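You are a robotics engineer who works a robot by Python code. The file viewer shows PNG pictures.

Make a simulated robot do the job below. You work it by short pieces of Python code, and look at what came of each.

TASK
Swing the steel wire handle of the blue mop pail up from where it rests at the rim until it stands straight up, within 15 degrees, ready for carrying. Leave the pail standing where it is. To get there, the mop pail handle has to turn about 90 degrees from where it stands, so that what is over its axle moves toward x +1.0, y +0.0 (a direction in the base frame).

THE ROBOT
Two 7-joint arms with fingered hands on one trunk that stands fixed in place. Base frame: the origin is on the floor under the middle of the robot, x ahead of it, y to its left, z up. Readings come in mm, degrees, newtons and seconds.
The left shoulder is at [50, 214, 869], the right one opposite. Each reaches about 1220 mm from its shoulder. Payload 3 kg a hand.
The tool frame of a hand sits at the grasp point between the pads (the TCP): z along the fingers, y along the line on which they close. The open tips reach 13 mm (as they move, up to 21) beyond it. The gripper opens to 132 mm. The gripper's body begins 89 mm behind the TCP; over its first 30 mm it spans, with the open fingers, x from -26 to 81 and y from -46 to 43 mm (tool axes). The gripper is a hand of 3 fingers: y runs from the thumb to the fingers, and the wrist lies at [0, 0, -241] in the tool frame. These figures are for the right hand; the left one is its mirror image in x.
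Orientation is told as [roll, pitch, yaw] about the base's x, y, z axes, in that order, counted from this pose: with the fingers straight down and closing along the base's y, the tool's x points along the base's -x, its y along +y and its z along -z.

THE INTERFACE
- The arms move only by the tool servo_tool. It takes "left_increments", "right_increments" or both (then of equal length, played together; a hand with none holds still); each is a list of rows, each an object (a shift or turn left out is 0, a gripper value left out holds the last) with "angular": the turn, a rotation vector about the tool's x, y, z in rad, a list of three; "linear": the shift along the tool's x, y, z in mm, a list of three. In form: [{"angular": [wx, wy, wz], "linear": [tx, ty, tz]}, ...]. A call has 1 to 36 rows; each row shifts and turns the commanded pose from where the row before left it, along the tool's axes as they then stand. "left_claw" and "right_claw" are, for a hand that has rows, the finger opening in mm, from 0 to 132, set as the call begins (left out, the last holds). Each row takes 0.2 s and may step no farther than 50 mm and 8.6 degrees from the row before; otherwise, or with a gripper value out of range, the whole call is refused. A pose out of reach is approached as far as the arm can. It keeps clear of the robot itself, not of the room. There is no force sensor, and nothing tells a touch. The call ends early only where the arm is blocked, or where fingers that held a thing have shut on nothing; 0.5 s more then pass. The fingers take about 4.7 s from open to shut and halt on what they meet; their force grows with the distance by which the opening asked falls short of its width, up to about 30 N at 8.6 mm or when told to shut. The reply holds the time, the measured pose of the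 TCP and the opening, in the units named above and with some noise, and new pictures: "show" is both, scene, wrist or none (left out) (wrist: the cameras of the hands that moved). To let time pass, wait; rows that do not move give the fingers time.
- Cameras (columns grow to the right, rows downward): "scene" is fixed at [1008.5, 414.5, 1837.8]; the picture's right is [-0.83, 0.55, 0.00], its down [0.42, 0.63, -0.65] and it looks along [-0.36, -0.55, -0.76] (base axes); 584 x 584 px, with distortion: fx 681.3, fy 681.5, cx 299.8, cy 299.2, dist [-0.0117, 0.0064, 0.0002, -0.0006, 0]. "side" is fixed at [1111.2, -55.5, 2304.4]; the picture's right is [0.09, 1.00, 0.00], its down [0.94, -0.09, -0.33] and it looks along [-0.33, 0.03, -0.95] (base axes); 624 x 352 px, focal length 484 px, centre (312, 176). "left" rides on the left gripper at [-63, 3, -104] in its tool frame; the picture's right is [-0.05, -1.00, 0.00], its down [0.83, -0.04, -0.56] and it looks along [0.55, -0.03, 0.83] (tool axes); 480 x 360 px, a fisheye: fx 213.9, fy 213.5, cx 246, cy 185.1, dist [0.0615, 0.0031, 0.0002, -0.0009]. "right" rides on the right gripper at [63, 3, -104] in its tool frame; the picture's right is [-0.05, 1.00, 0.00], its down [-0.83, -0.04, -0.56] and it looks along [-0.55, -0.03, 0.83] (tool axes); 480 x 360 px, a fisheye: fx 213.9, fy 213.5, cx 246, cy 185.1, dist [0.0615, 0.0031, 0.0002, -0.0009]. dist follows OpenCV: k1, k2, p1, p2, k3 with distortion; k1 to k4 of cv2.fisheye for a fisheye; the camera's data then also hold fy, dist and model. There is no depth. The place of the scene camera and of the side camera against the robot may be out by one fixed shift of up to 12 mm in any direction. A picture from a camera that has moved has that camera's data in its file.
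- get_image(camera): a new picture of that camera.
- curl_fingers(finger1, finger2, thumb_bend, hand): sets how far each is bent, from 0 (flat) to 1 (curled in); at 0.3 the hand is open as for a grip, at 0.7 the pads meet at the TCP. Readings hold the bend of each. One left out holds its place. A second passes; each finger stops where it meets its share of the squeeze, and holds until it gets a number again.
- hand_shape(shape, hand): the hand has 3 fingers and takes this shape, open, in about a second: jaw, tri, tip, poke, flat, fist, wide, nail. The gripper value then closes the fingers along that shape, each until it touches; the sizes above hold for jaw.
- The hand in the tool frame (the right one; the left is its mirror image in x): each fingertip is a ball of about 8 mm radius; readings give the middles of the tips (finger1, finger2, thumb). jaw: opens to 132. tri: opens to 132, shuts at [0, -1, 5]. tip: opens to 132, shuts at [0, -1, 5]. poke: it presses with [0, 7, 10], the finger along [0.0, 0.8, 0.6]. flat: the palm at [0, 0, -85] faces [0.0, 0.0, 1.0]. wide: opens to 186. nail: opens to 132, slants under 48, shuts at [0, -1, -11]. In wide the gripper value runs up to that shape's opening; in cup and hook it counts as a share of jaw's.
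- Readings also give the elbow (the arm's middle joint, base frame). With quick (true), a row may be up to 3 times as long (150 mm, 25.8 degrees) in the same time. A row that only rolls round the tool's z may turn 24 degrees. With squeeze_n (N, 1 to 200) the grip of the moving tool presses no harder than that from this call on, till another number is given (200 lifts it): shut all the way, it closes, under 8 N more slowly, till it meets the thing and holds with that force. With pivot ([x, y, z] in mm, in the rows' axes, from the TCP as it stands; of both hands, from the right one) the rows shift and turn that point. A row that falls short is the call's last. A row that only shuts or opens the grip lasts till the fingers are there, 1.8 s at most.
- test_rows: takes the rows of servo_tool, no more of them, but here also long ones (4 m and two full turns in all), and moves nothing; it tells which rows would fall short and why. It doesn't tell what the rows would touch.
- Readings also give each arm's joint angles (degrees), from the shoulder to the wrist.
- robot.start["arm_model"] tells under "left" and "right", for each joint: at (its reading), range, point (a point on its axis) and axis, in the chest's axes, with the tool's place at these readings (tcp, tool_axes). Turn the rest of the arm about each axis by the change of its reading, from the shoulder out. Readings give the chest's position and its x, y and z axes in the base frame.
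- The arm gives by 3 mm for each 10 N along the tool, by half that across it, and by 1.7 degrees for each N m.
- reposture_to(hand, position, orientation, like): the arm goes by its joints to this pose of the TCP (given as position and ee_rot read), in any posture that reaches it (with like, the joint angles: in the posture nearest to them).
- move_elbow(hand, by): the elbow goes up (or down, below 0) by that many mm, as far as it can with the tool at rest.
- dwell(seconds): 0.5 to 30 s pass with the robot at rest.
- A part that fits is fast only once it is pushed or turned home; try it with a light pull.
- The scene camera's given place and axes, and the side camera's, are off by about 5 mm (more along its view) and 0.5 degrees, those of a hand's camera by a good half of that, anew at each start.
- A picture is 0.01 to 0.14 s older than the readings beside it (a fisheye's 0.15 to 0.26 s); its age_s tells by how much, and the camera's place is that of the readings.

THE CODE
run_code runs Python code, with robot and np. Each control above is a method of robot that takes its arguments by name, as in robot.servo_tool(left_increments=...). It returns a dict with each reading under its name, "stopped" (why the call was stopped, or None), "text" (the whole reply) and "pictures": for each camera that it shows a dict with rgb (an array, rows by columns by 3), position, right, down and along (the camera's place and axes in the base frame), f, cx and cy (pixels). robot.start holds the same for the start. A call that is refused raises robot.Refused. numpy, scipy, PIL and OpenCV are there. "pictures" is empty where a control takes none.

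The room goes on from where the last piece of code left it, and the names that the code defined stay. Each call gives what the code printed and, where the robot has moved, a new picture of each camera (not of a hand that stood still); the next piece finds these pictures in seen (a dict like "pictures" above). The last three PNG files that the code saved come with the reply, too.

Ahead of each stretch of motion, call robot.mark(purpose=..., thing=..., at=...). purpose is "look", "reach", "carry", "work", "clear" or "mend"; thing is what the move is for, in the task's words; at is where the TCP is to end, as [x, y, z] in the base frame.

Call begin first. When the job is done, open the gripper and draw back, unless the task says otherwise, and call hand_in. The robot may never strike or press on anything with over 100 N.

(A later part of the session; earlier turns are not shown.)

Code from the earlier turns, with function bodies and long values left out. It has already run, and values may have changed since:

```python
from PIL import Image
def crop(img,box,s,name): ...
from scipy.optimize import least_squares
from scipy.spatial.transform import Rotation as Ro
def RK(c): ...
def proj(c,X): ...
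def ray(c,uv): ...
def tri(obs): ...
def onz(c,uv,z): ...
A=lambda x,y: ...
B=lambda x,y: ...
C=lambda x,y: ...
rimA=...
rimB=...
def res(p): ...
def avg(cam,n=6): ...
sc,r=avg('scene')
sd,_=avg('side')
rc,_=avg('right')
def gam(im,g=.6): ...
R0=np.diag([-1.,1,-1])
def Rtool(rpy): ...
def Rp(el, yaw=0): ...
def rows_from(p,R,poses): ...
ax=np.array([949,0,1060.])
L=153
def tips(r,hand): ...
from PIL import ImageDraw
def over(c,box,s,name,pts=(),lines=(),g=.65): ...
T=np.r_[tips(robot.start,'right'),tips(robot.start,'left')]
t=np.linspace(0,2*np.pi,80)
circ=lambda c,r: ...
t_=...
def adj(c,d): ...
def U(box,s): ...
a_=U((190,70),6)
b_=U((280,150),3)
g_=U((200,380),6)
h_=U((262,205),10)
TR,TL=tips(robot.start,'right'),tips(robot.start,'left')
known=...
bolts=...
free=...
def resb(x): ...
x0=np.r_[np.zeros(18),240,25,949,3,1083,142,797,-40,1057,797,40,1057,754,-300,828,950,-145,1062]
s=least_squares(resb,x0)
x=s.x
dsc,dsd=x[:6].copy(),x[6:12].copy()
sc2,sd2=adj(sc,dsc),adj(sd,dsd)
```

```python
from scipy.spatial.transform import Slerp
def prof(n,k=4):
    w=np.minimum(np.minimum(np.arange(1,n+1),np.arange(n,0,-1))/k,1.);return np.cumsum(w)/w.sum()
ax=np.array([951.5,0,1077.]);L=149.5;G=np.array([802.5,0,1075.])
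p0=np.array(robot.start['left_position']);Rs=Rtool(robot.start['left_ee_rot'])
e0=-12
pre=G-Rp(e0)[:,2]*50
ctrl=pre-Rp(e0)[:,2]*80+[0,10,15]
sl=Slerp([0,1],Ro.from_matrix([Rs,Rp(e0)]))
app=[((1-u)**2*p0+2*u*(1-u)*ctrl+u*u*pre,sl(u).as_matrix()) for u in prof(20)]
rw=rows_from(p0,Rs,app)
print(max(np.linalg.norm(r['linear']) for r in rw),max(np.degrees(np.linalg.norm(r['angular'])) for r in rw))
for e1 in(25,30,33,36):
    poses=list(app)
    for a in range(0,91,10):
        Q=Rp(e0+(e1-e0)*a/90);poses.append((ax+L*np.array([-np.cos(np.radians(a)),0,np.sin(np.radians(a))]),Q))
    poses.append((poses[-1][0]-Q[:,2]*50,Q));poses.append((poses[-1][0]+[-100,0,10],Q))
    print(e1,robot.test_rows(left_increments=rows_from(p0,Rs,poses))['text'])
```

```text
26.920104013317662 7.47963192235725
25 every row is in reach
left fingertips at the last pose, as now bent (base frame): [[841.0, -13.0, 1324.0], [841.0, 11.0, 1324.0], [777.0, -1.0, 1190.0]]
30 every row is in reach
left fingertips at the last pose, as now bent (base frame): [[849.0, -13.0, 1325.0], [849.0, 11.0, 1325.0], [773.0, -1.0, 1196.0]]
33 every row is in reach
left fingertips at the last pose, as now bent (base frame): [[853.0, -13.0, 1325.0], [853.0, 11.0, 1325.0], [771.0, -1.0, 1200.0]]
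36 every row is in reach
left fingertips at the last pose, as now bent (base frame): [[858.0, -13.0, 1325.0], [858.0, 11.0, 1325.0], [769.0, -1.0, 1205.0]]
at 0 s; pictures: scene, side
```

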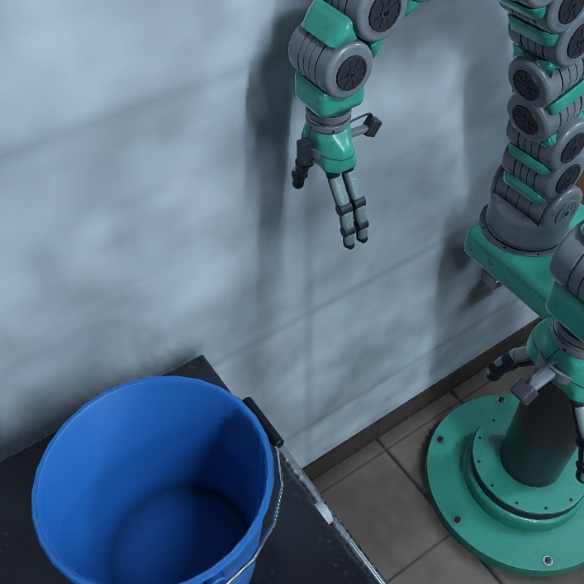

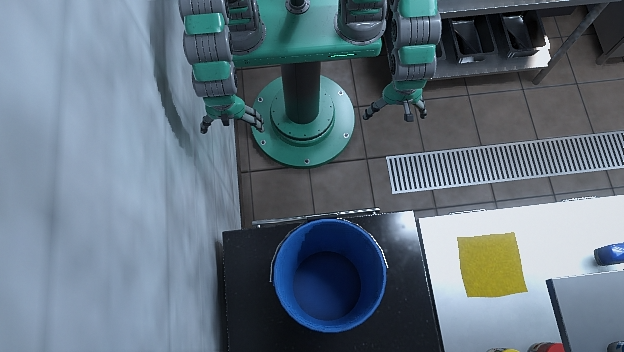

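```python
robot.mark(purpose='reach',thing='mop pail handle',at=pre.round().tolist())
r1=robot.servo_tool(left_increments=rw,left_claw=32)
cmd=(pre.copy(),Rp(e0))
print(r1['text']);print(pre,Ro.from_matrix(Rtool(r1['left_ee_rot'])@Rp(e0).T).as_rotvec(degrees=True))
s1,_=avg('scene',4);d1,_=avg('side',4);l1,_=avg('left',4)
s1,d1=adj(s1,dsc),adj(d1,dsd)
T=tips(r1,'left');gl=[np.linspace([803,-41,1075],[802,39,1075],10),circ([951.8,1.8,1098.8],140)]
over(l1,(0,0,480,360),3,'a.png',T,gl)
over(s1,(200,300,440,500),6,'b.png',T,gl)
over(d1,(262,160,398,295),8,'c.png',T,gl)
```

```text
clock: 7.1
left_position: [752.0, -1.6, 1065.5]
left_ee_rot: [102.0, 0.2, -89.9]
left_gripper_width: 30.6
left_shape: jaw
left_bend: [0.6, 0.6, 0.61]
left_fingertips: [[-12.2, 23.6, 4.6], [11.9, 24.8, 5.8], [-0.4, -25.3, 4.9]]
left_joint angles: [-31.0, 11.9, 1.8, 33.5, -152.4, 31.4, 172.3]
left_elbow: [379.1, 28.0, 1235.8]
right_position: [559.1, -214.2, 1159.6]
right_ee_rot: [-0.1, 0.0, -0.1]
right_gripper_width: 131.9
right_shape: jaw
right_bend: [0.3, 0.3, 0.3]
right_fingertips: [[11.7, 73.5, 4.6], [-11.5, 74.7, 4.3], [0.9, -75.3, 4.2]]
right_joint angles: [-1.3, 5.9, 0.8, 15.4, -1.5, 33.6, -89.3]
right_elbow: [310.7, -214.8, 1467.9]
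left joints allow a turn about the tool's z of: [360.0, -10.0]
chest position: [-0.1, -0.5, 953.2]
chest axes: [[1.0, 0.0, 0.0], [0.0, 1.0, 0.0], [0.0, 0.0, 1.0]]
[ 753.59    0.   1064.6 ] [0.2 0.  0.1]
at 7 s; pictures: scene, left, side, a.png, b.png, c.png
```

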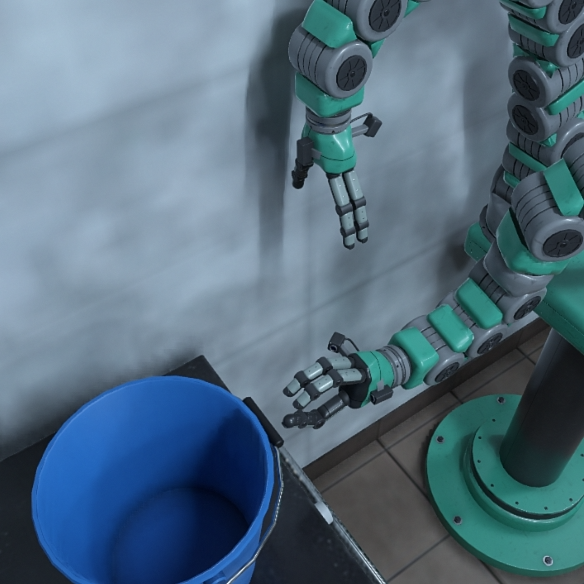

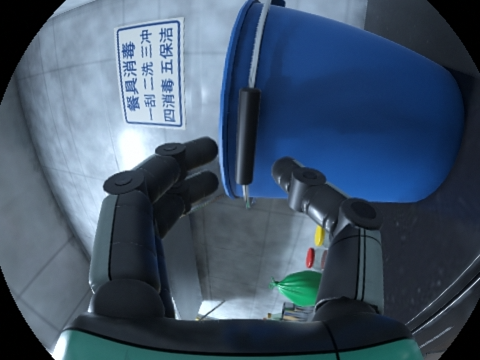

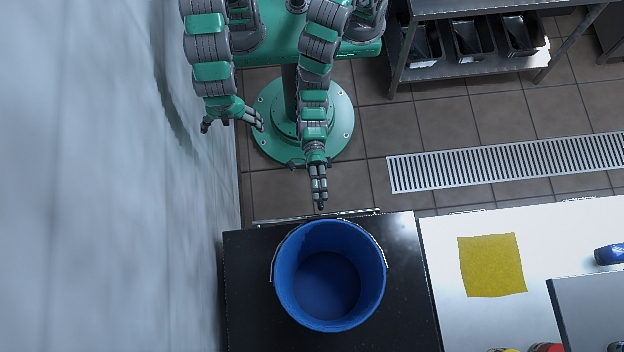

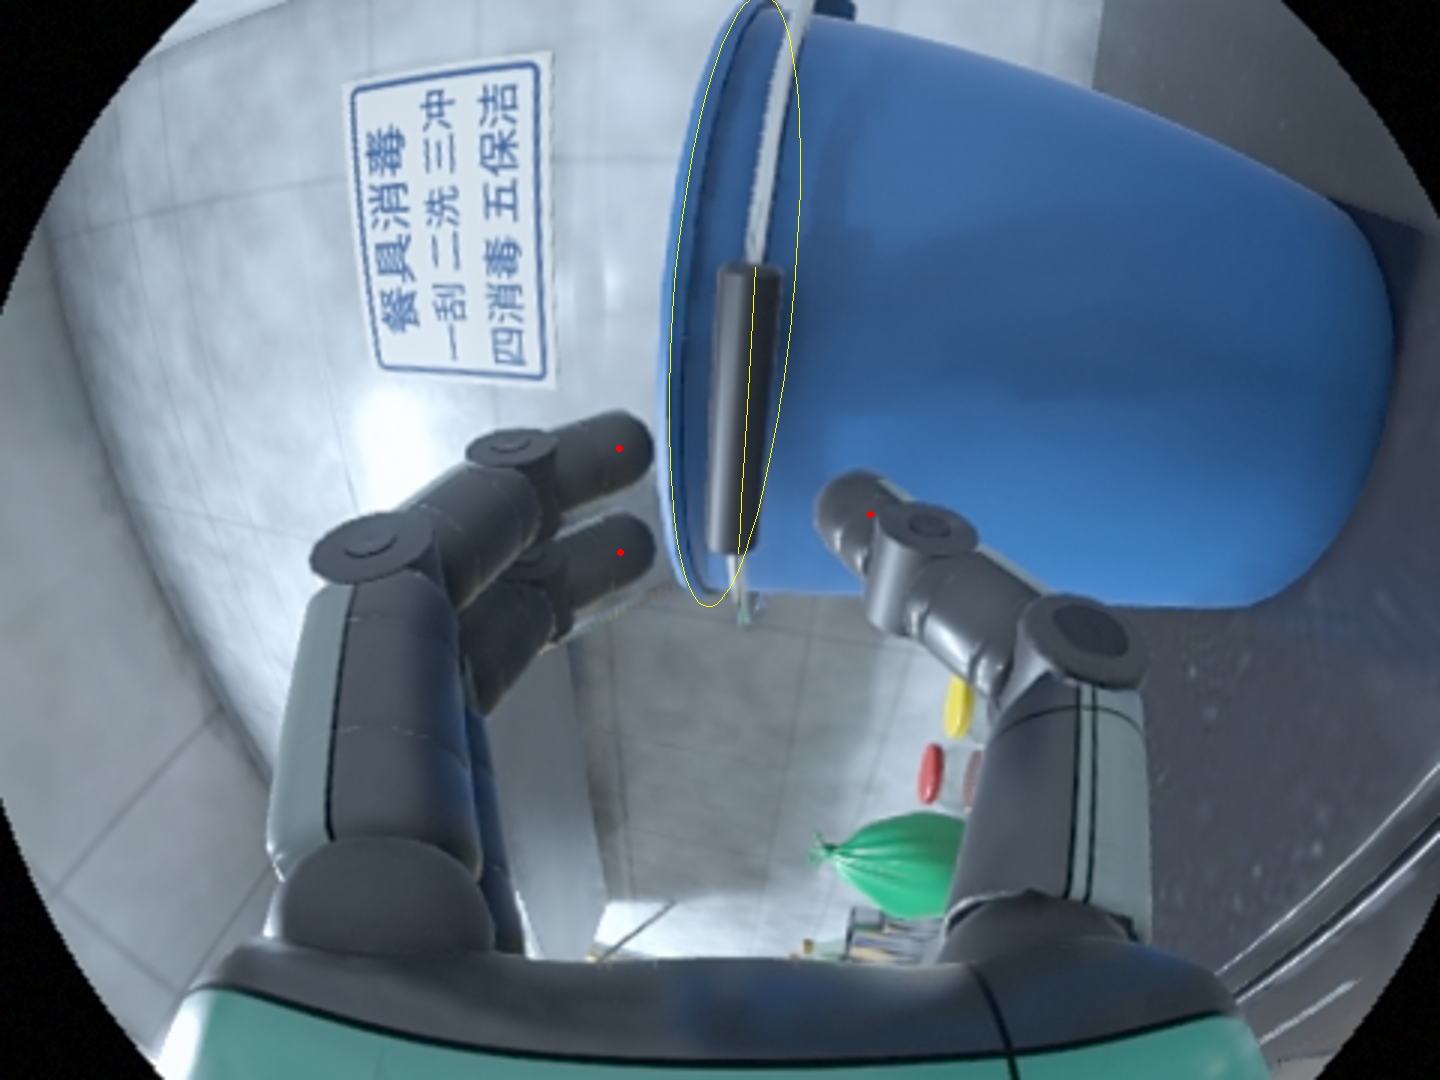

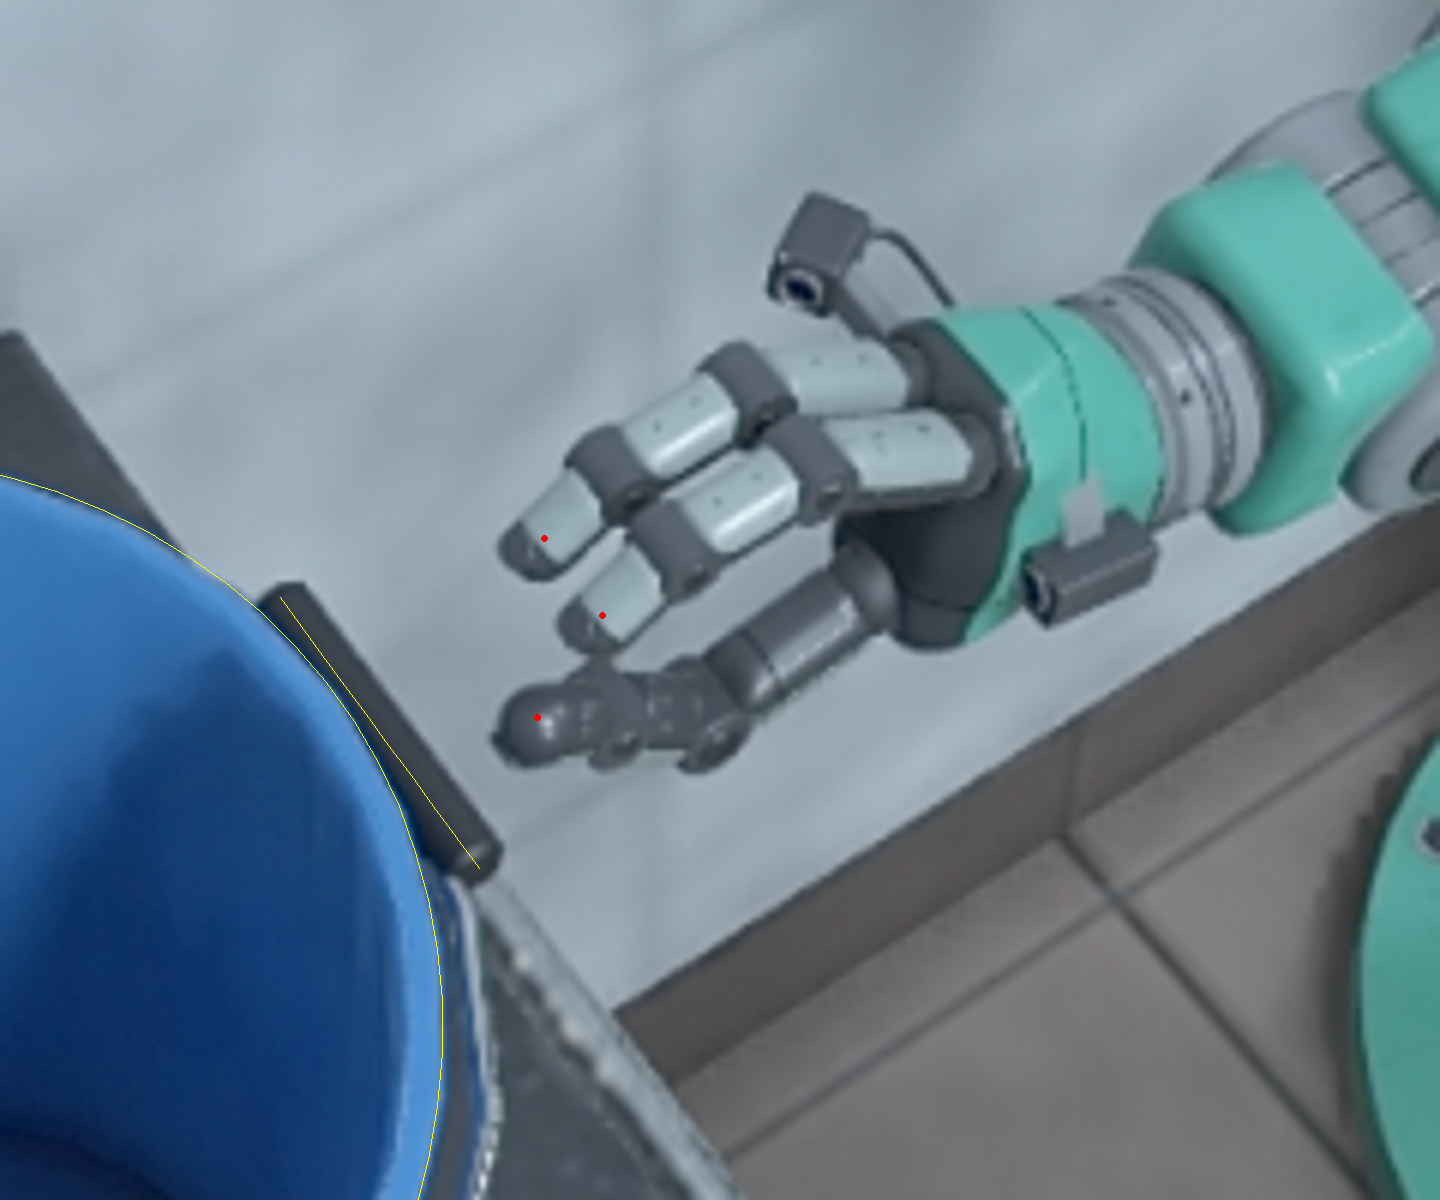

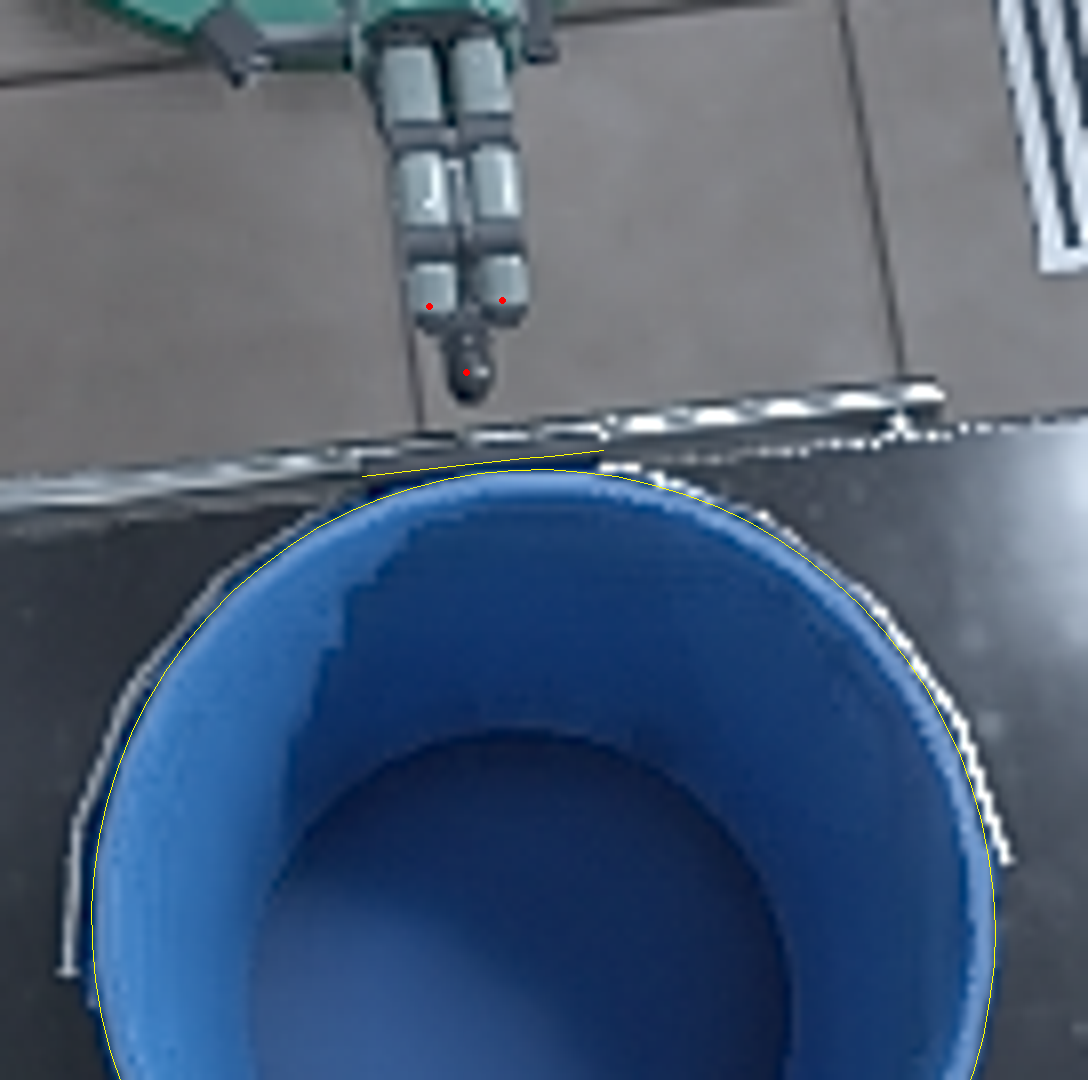

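```python
la=U((0,0),3);sb=U((200,300),6);dc=U((262,160),8)
T1=np.array([752.8,-.8,1065])+np.array([[-12,24.3,5.2],[12,24.3,5.2],[0,-25,4.5]])@Rp(e0).T
known2=known+[(0,T1[0],sb(537,544)),(0,T1[1],sb(596,618)),(0,T1[2],sb(539,725)),(1,T1[0],dc(433,306)),(1,T1[1],dc(505,300)),(1,T1[2],dc(469,373)),
(3,T1[0],la(614,449)),(3,T1[1],la(620,548)),(3,T1[2],la(858,513))]
free2=[free[0]+[(3,la(750,268))],free[1]+[(3,la(732,544))],free[2],free[3],[(1,h_(1257,628)),(3,la(744,620))]]
rimL=[(657,420),(664,280),(680,160),(700,70),(662,520)]
def resb2(x):
    cs=[adj(sc,x[0:6]),adj(sd,x[6:12]),adj(rc,x[12:18]),adj(l1,x[39:45])]
    r=[x[0:3]/7,x[3:6]/.4,x[6:9]/7,x[9:12]/.4,x[12:15]/2.5,x[15:18]/.3,x[39:42]/2.5,x[42:45]/.3]
    for i,X,uv in known2: r.append((proj(cs[i],X)[0]-uv)/.8)
    for i,a,uv in bolts: r.append((proj(cs[i],[x[18]*np.cos(np.radians(a)),x[18]*np.sin(np.radians(a)),x[19]])[0]-uv)/.4)
    for j,f in enumerate(free2):
        for i,uv in f: r.append((proj(cs[i],x[24+3*j:27+3*j])[0]-uv)/(.6 if i<2 else 1.))
    p=x[20:24]
    for c,pts in((cs[0],[A(*q) for q in rimA]),(cs[1],[B(*q) for q in rimB])):
        for q in pts:
            o,d=ray(c,q);X=o+d*(p[2]-o[2])/d[2];r.append([(np.hypot(*(X[:2]-p[:2]))-p[3])/2])
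    return np.concatenate(r)
s=least_squares(resb2,np.r_[x,950,150,1076,np.zeros(6)]);y=s.x
print(y[:18].reshape(3,6),y[39:],y[18:24],y[24:39].reshape(-1,3),s.cost)
dsc,dsd=y[:6].copy(),y[6:12].copy();l2=adj(l1,y[39:45])
for q in rimL+[(670,420),(683,420)]:
    o,d=ray(l2,la(*q));ts=np.arange(100,300,.1);X=o+ts[:,None]*d;i=np.argmax(np.hypot(X[:,0]-y[20],X[:,1]-y[21])<y[23]);print(q,X[i])
for q in[(717,300),(779,300),(707,520),(759,520),(711,420),(768,420)]:
    o,d=ray(l2,la(*q));print(q,o+d*((y[24]+y[27])/2-o[0])/d[0])
over(l2,(200,0,330,220),6,'a.png',y[24:39].reshape(-1,3),[circ([y[20],y[21],1060],133),circ([y[20],y[21],1000],126)])
```

```text
[[-1.23 -7.47 -5.57 -0.39 -0.24  0.13]
 [ 3.29 -2.4   6.23  0.19  0.19  0.17]
 [ 4.1  -1.3   2.5  -0.13 -0.59 -0.05]] [-3.03  1.89 -1.52 -0.15  0.34 -1.12] [ 245.4    52.42  951.52    3.99 1102.61  139.47] [[ 803.28  -40.82 1074.12]
 [ 801.69   36.99 1074.79]
 [ 759.34 -300.31  846.02]
 [ 953.97 -144.95 1076.7 ]
 [ 942.08  158.71 1086.43]] 90.38779903180452
(657, 420) [ 812.06    4.27 1100.24]
(664, 280) [ 817.59  -34.88 1100.3 ]
(680, 160) [ 831.85  -67.55 1100.98]
(700, 70) [ 855.09  -96.73 1102.66]
(662, 520) [ 816.75   39.86 1100.32]
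(670, 420) [ 812.1     3.84 1096.36]
(683, 420) [ 812.07    3.38 1092.51]
(717, 300) [ 802.48  -33.13 1081.89]
(779, 300) [ 802.48  -34.52 1066.66]
(707, 520) [ 802.48   29.19 1082.28]
(759, 520) [ 802.48   26.71 1067.3 ]
(711, 420) [ 802.48   -1.28 1082.16]
(768, 420) [ 802.48   -3.22 1067.05]
at 7 s; pictures: a.png
```

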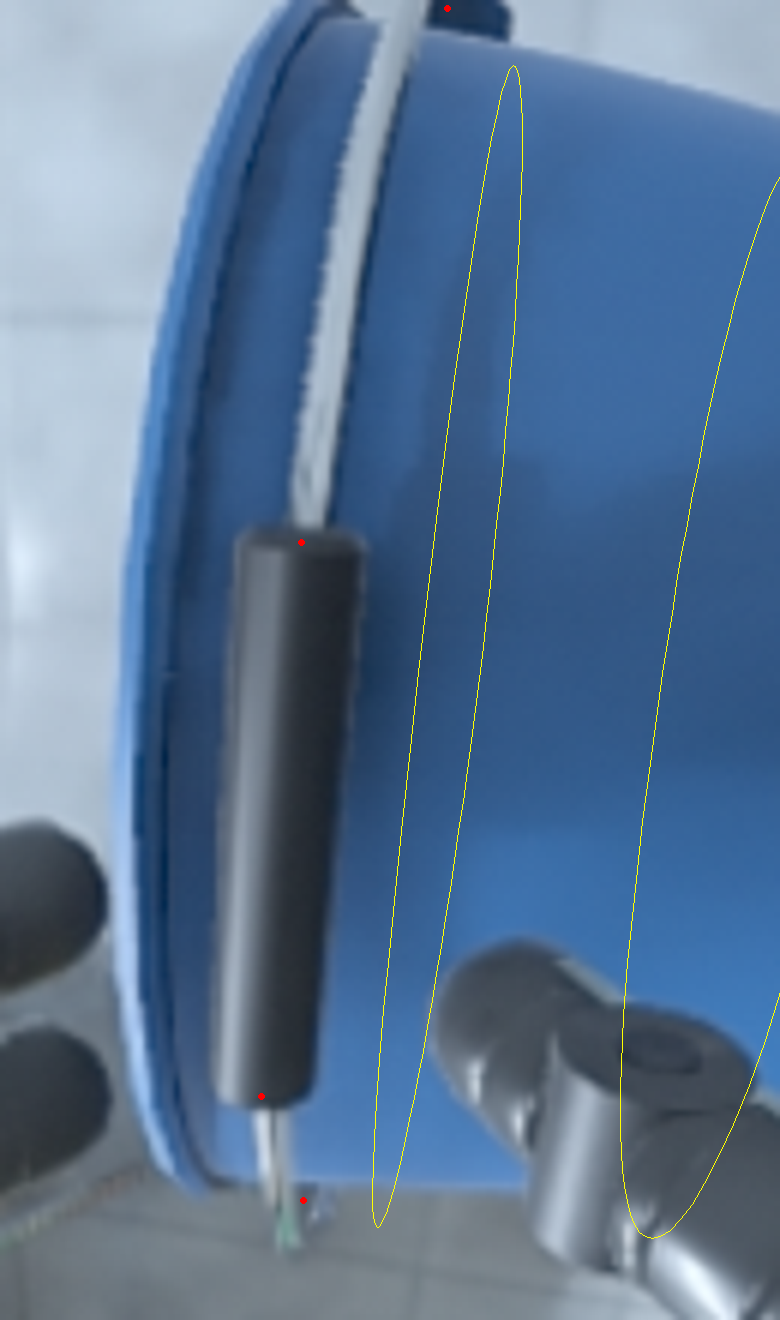

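```python
free2[4]=[(1,h_(1257,628))]
def resb3(x): return np.r_[resb2(x),(x[38]-x[35])/.3,(x[26]-x[29])/.3]
s=least_squares(resb3,np.r_[x,950,150,1076,np.zeros(6)]);y=s.x
print(y[:18].reshape(3,6),y[39:],y[18:24],y[24:39].reshape(-1,3),s.cost)
dsc,dsd=y[:6].copy(),y[6:12].copy();l2=adj(l1,y[39:45]);sc2,sd2=adj(sc,dsc),adj(sd,dsd);rc2=adj(rc,y[12:18])
for q in rimL+[(670,420),(683,420)]:
    o,d=ray(l2,la(*q));ts=np.arange(100,300,.1);X=o+ts[:,None]*d;i=np.argmax(np.hypot(X[:,0]-y[20],X[:,1]-y[21])<y[23]);print(q,X[i])
for q in[(711,420),(768,420)]:
    o,d=ray(l2,la(*q));print(q,o+d*((y[24]+y[27])/2-o[0])/d[0])
lb=U((200,0),6)
for q in[(340,17),(520,42),(770,110),(230,1183),(400,1187),(455,1189),(200,1194),(288,1250)]:
    o,d=ray(l2,lb(*q));ts=np.arange(100,500,.1);X=o+ts[:,None]*d;rr=np.hypot(X[:,0]-y[20],X[:,1]-y[21]);i=np.argmin(rr);print('sil',q,X[i],rr[i].round(1))
for q in[(312,500),(335,280),(365,130),(405,10)]:
    o,d=ray(l2,lb(*q));ts=np.arange(100,300,.1);X=o+ts[:,None]*d;i=np.argmax(np.hypot(X[:,0]-y[20],X[:,1]-y[21])<148);print('wire',q,X[i])
def wire(a,ax=np.array([951.5,1,1076.]),L=149,yaw=1.1):
    u=np.linspace(-np.pi/2,np.pi/2,40);a=np.radians(a)
    return ax+np.c_[-L*np.cos(u)*np.cos(a),L*np.sin(u),L*np.cos(u)*np.sin(a)]@Ro.from_euler('z',yaw,degrees=True).as_matrix().T
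over(l2,(200,0,330,220),5,'a.png',[],[wire(0)]);over(sc2,(200,380,310,584),5,'b.png',[],[wire(0)]);over(rc2,(260,170,400,350),5,'c.png',[],[wire(0)])
```

```text
[[-0.45 -7.06 -6.02 -0.42 -0.18  0.14]
 [ 5.65 -3.32  5.26  0.08  0.28 -0.14]
 [ 3.67 -2.13  2.19 -0.16 -0.52 -0.16]] [-2.47 -0.75 -2.29 -0.08  0.06  0.11] [ 245.23   54.84  951.52    1.62 1098.25  140.05] [[ 803.57  -40.49 1074.5 ]
 [ 801.47   37.25 1074.55]
 [ 758.46 -302.12  843.97]
 [ 953.82 -147.27 1075.7 ]
 [ 948.21  150.26 1075.7 ]] 28.53999209777635
(657, 420) [ 811.6     5.4  1100.61]
(664, 280) [ 816.15  -34.11 1100.05]
(680, 160) [ 829.06  -66.23 1100.18]
(700, 70) [ 849.2   -93.93 1101.01]
(662, 520) [ 817.61   42.52 1101.42]
(670, 420) [ 811.59    4.94 1096.68]
(683, 420) [ 811.5     4.45 1092.79]
(711, 420) [ 802.52   -0.22 1082.47]
(768, 420) [ 802.52   -2.2  1067.24]
sil (340, 17) [ 919.98 -129.6  1094.  ] 135.0
sil (520, 42) [ 922.18 -126.83 1059.75] 131.8
sil (770, 110) [ 927.08 -120.19 1011.06] 124.2
sil (230, 1183) [ 869.54  107.84 1094.41] 134.2
sil (400, 1187) [ 874.68  105.18 1057.17] 129.0
sil (455, 1189) [ 876.08  104.36 1045.12] 127.5
sil (200, 1194) [ 866.02  109.56 1100.35] 137.7
sil (288, 1250) [ 856.93  113.54 1078.36] 146.5
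wire (312, 500) [ 810.92  -44.42 1074.54]
wire (335, 280) [ 823.3   -72.24 1075.44]
wire (365, 130) [ 838.78  -94.24 1075.23]
wire (405, 10) [ 863.77 -117.51 1074.21]
at 7 s; pictures: a.png, b.png, c.png
```

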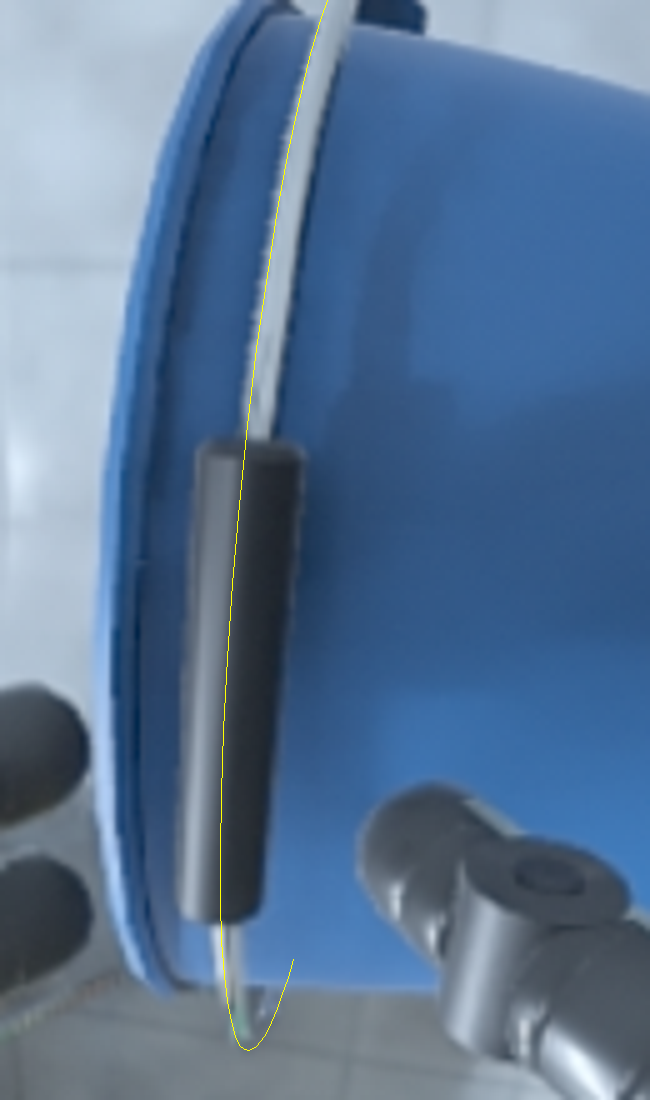

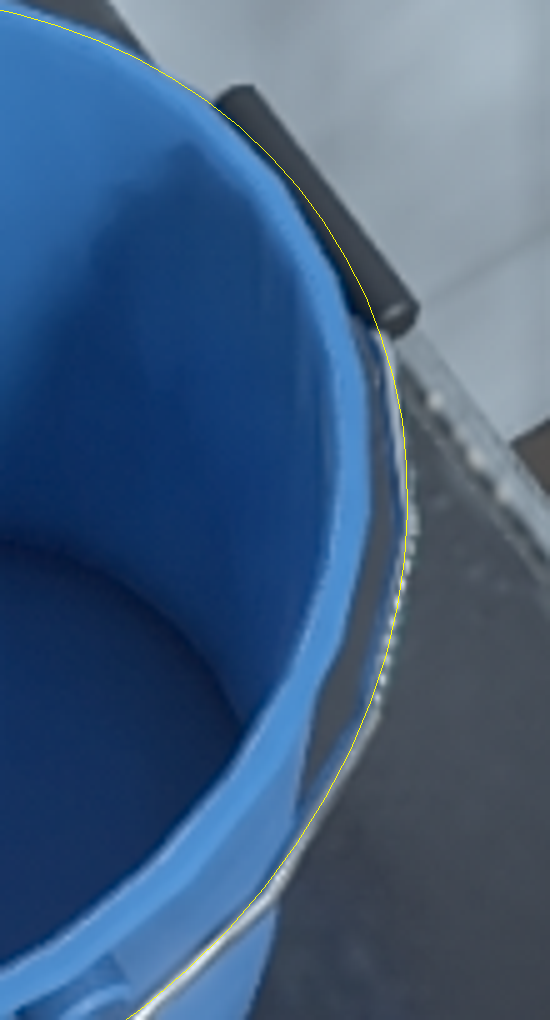

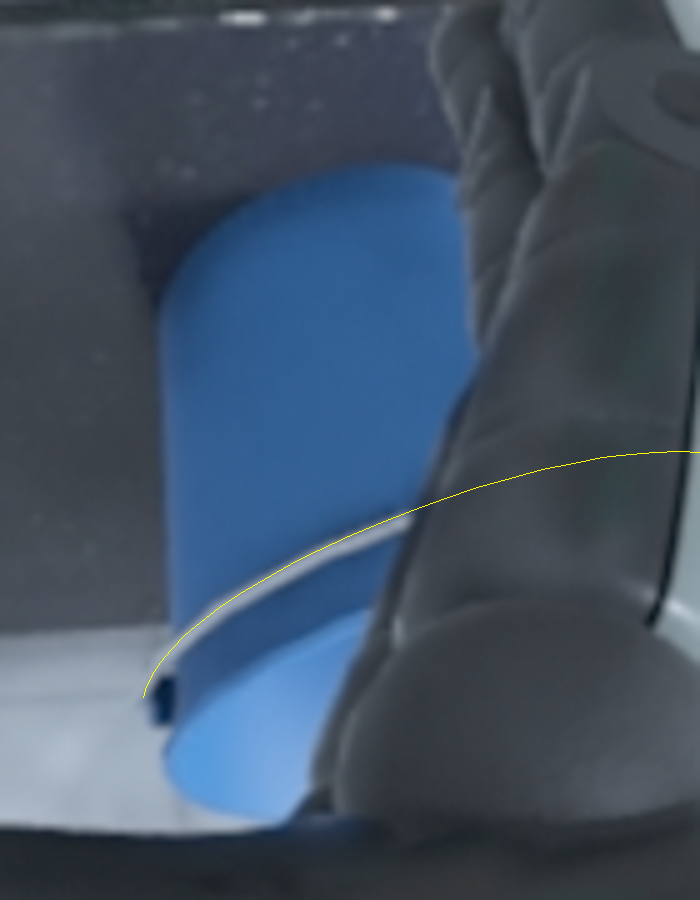

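```python
G=np.array([802.5,-1.6,1074.7]);Q0=Rp(e0)
cur=np.array([752.8,-.8,1065.]);tg=G-2*Q0[:,2]
rw=rows_from(cur,Q0,[(cur+(tg-cur)*u,Q0) for u in(.12,.32,.54,.73,.87,.95,1)])
print(robot.test_rows(left_increments=rw)['text'])
robot.mark(purpose='reach',thing='mop pail handle',at=tg.round().tolist())
r2=robot.servo_tool(left_increments=rw,left_claw=24,squeeze_n=5)
def brief(r): print({k:r[k] for k in r if k.startswith('left') or k in('stopped','clock')})
brief(r2)
dl=y[39:45].copy()
def look(r,a,box=(130,300,400,584)):
    global s1,d1,lk
    s1,_=avg('scene',4);d1,_=avg('side',4);lk,_=avg('left',4)
    s1,d1=adj(s1,dsc),adj(d1,dsd);T=tips(r,'left');gl=[wire(a,ax=np.array([951,1.5,1075.]),L=148.5),circ([951.5,1.6,1098.5],140)]
    over(lk,(100,0,400,280),4,'a.png',T,[]);over(s1,box,4,'b.png',T,gl);over(d1,(255,170,405,350),6,'c.png',T,gl)
look(r2,0)
```

```text
every row is in reach
left fingertips at the last pose, as now bent (base frame): [[800.0, -14.0, 1100.0], [800.0, 10.0, 1100.0], [810.0, -2.0, 1052.0]]
{'stopped': None, 'clock': 8.8, 'left_position': [799.5, -0.2, 1075.9], 'left_ee_rot': [101.9, 0.1, -89.8], 'left_gripper_width': 23.1, 'left_shape': 'jaw', 'left_bend': [0.63, 0.63, 0.63], 'left_fingertips': [[-12.6, 19.5, 6.1], [12.2, 20.5, 6.2], [-0.1, -21.2, 4.1]], 'left_joint angles': [-27.6, 12.9, 0.4, 30.9, -153.5, 28.8, 171.3], 'left_elbow': [400.9, 34.5, 1235.9], "left joints allow a turn about the tool's z of": [360.0, -10.0]}
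at 9 s; pictures: scene, left, side, a.png, b.png, c.png
```

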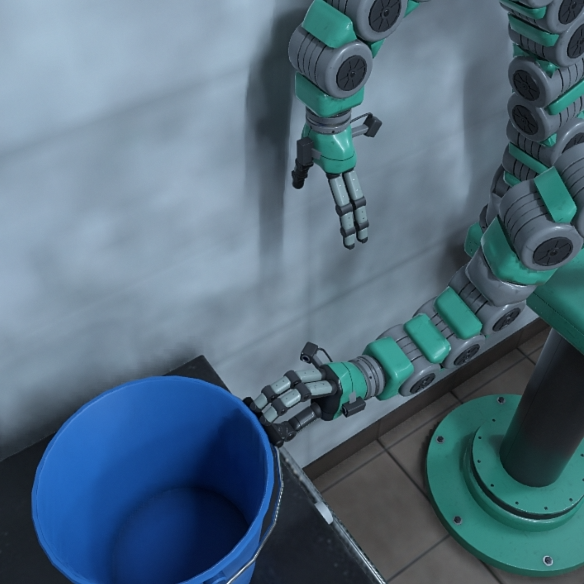

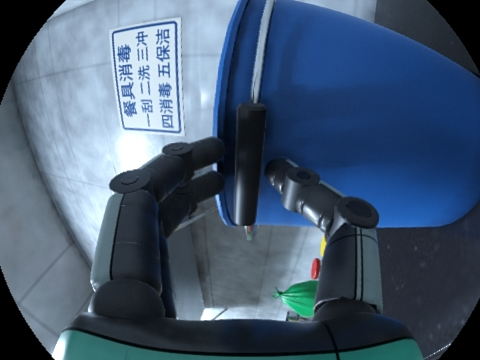

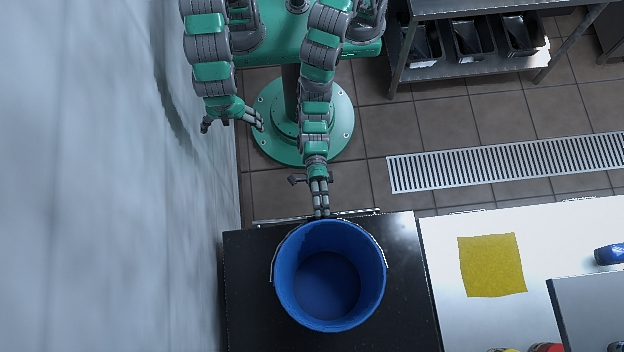

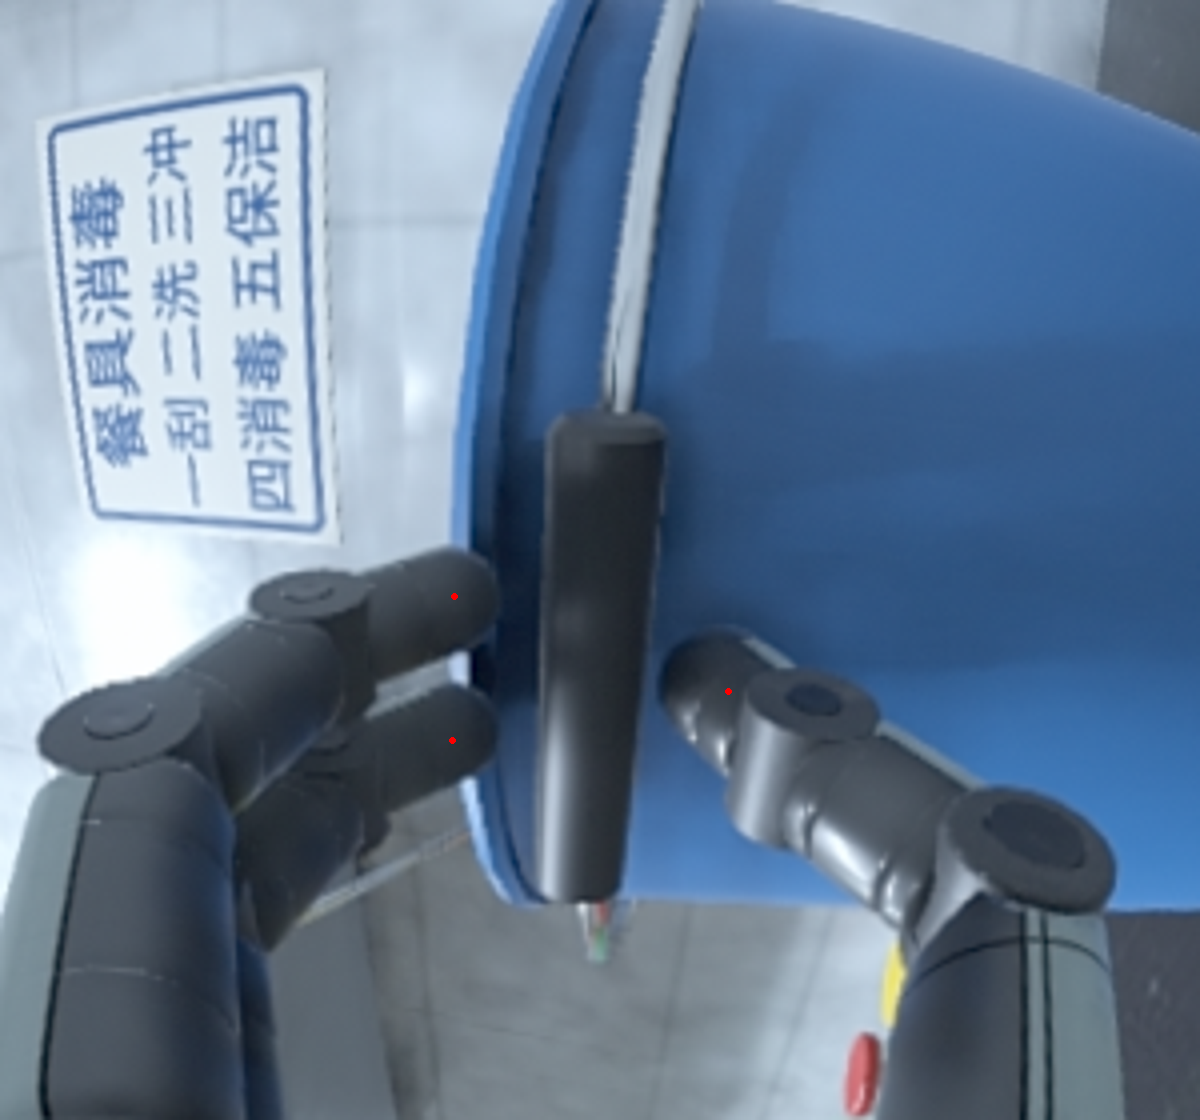

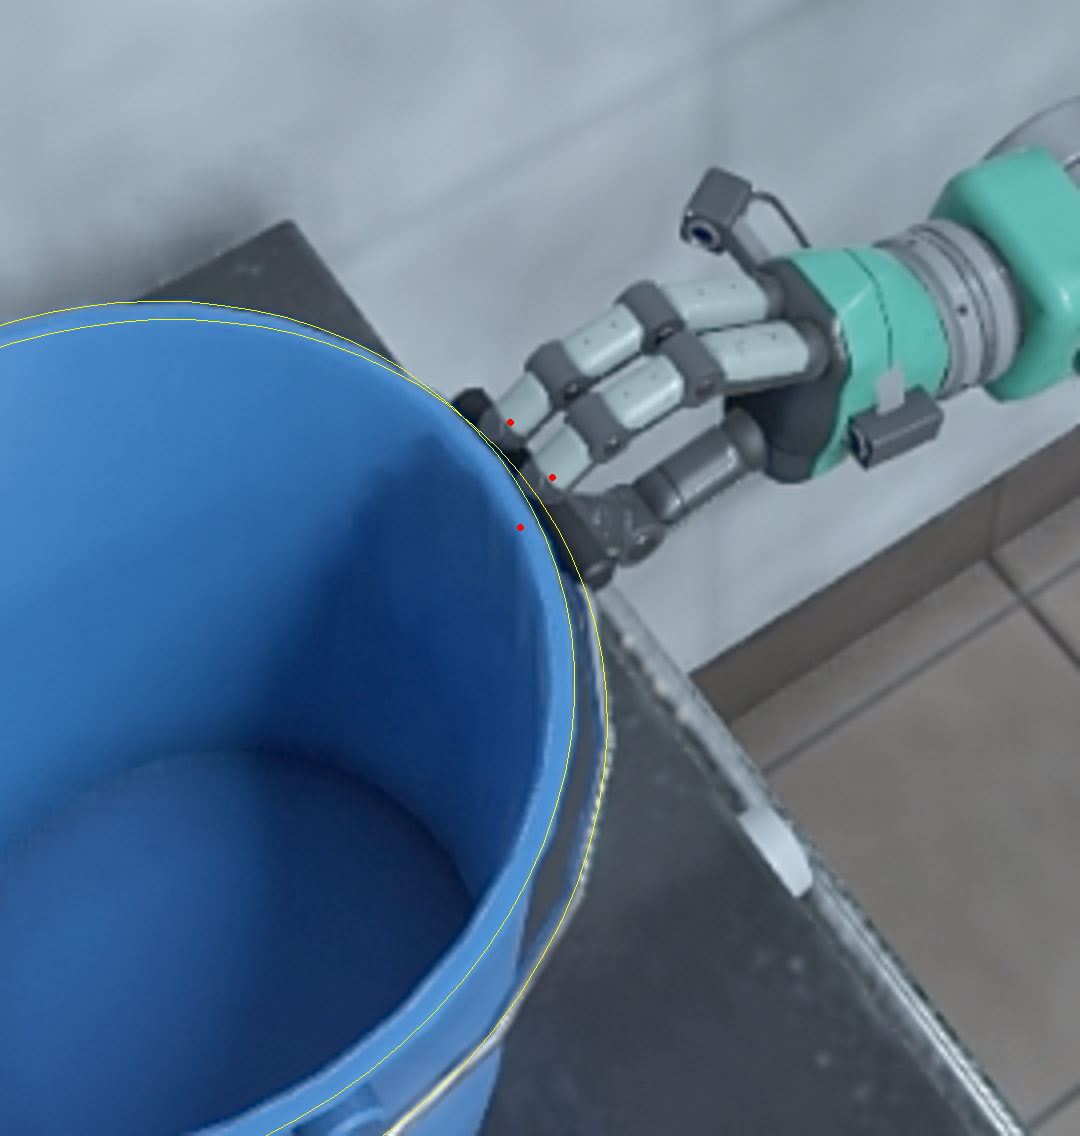

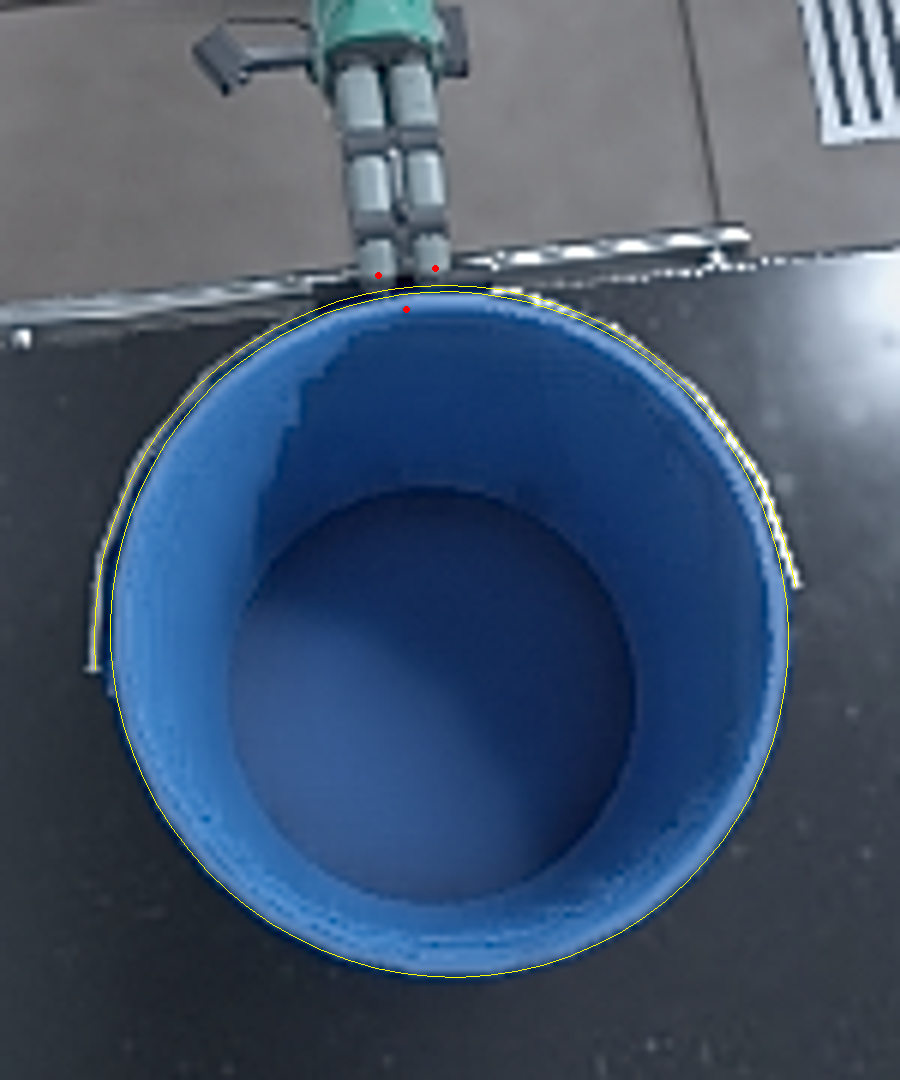

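```python
r3=robot.servo_tool(left_increments=[{'linear':[0,-.5,.3]},{'linear':[0,-.5,.3]},{}],left_claw=0,squeeze_n=5)
brief(r3);look(r3,0)
```

```text
{'stopped': None, 'clock': 10.2, 'left_position': [801.3, -1.0, 1075.4], 'left_ee_rot': [102.0, 0.1, -89.8], 'left_gripper_width': 8.6, 'left_shape': 'jaw', 'left_bend': [0.67, 0.67, 0.66], 'left_fingertips': [[-11.5, 11.8, 5.9], [12.1, 11.6, 6.0], [-0.5, -14.5, 4.4]], 'left_joint angles': [-27.6, 13.0, 0.4, 30.8, -153.5, 28.8, 171.3], 'left_elbow': [402.0, 31.4, 1237.1], "left joints allow a turn about the tool's z of": [360.0, -10.0]}
at 10 s; pictures: scene, left, side, a.png, b.png, c.png
```

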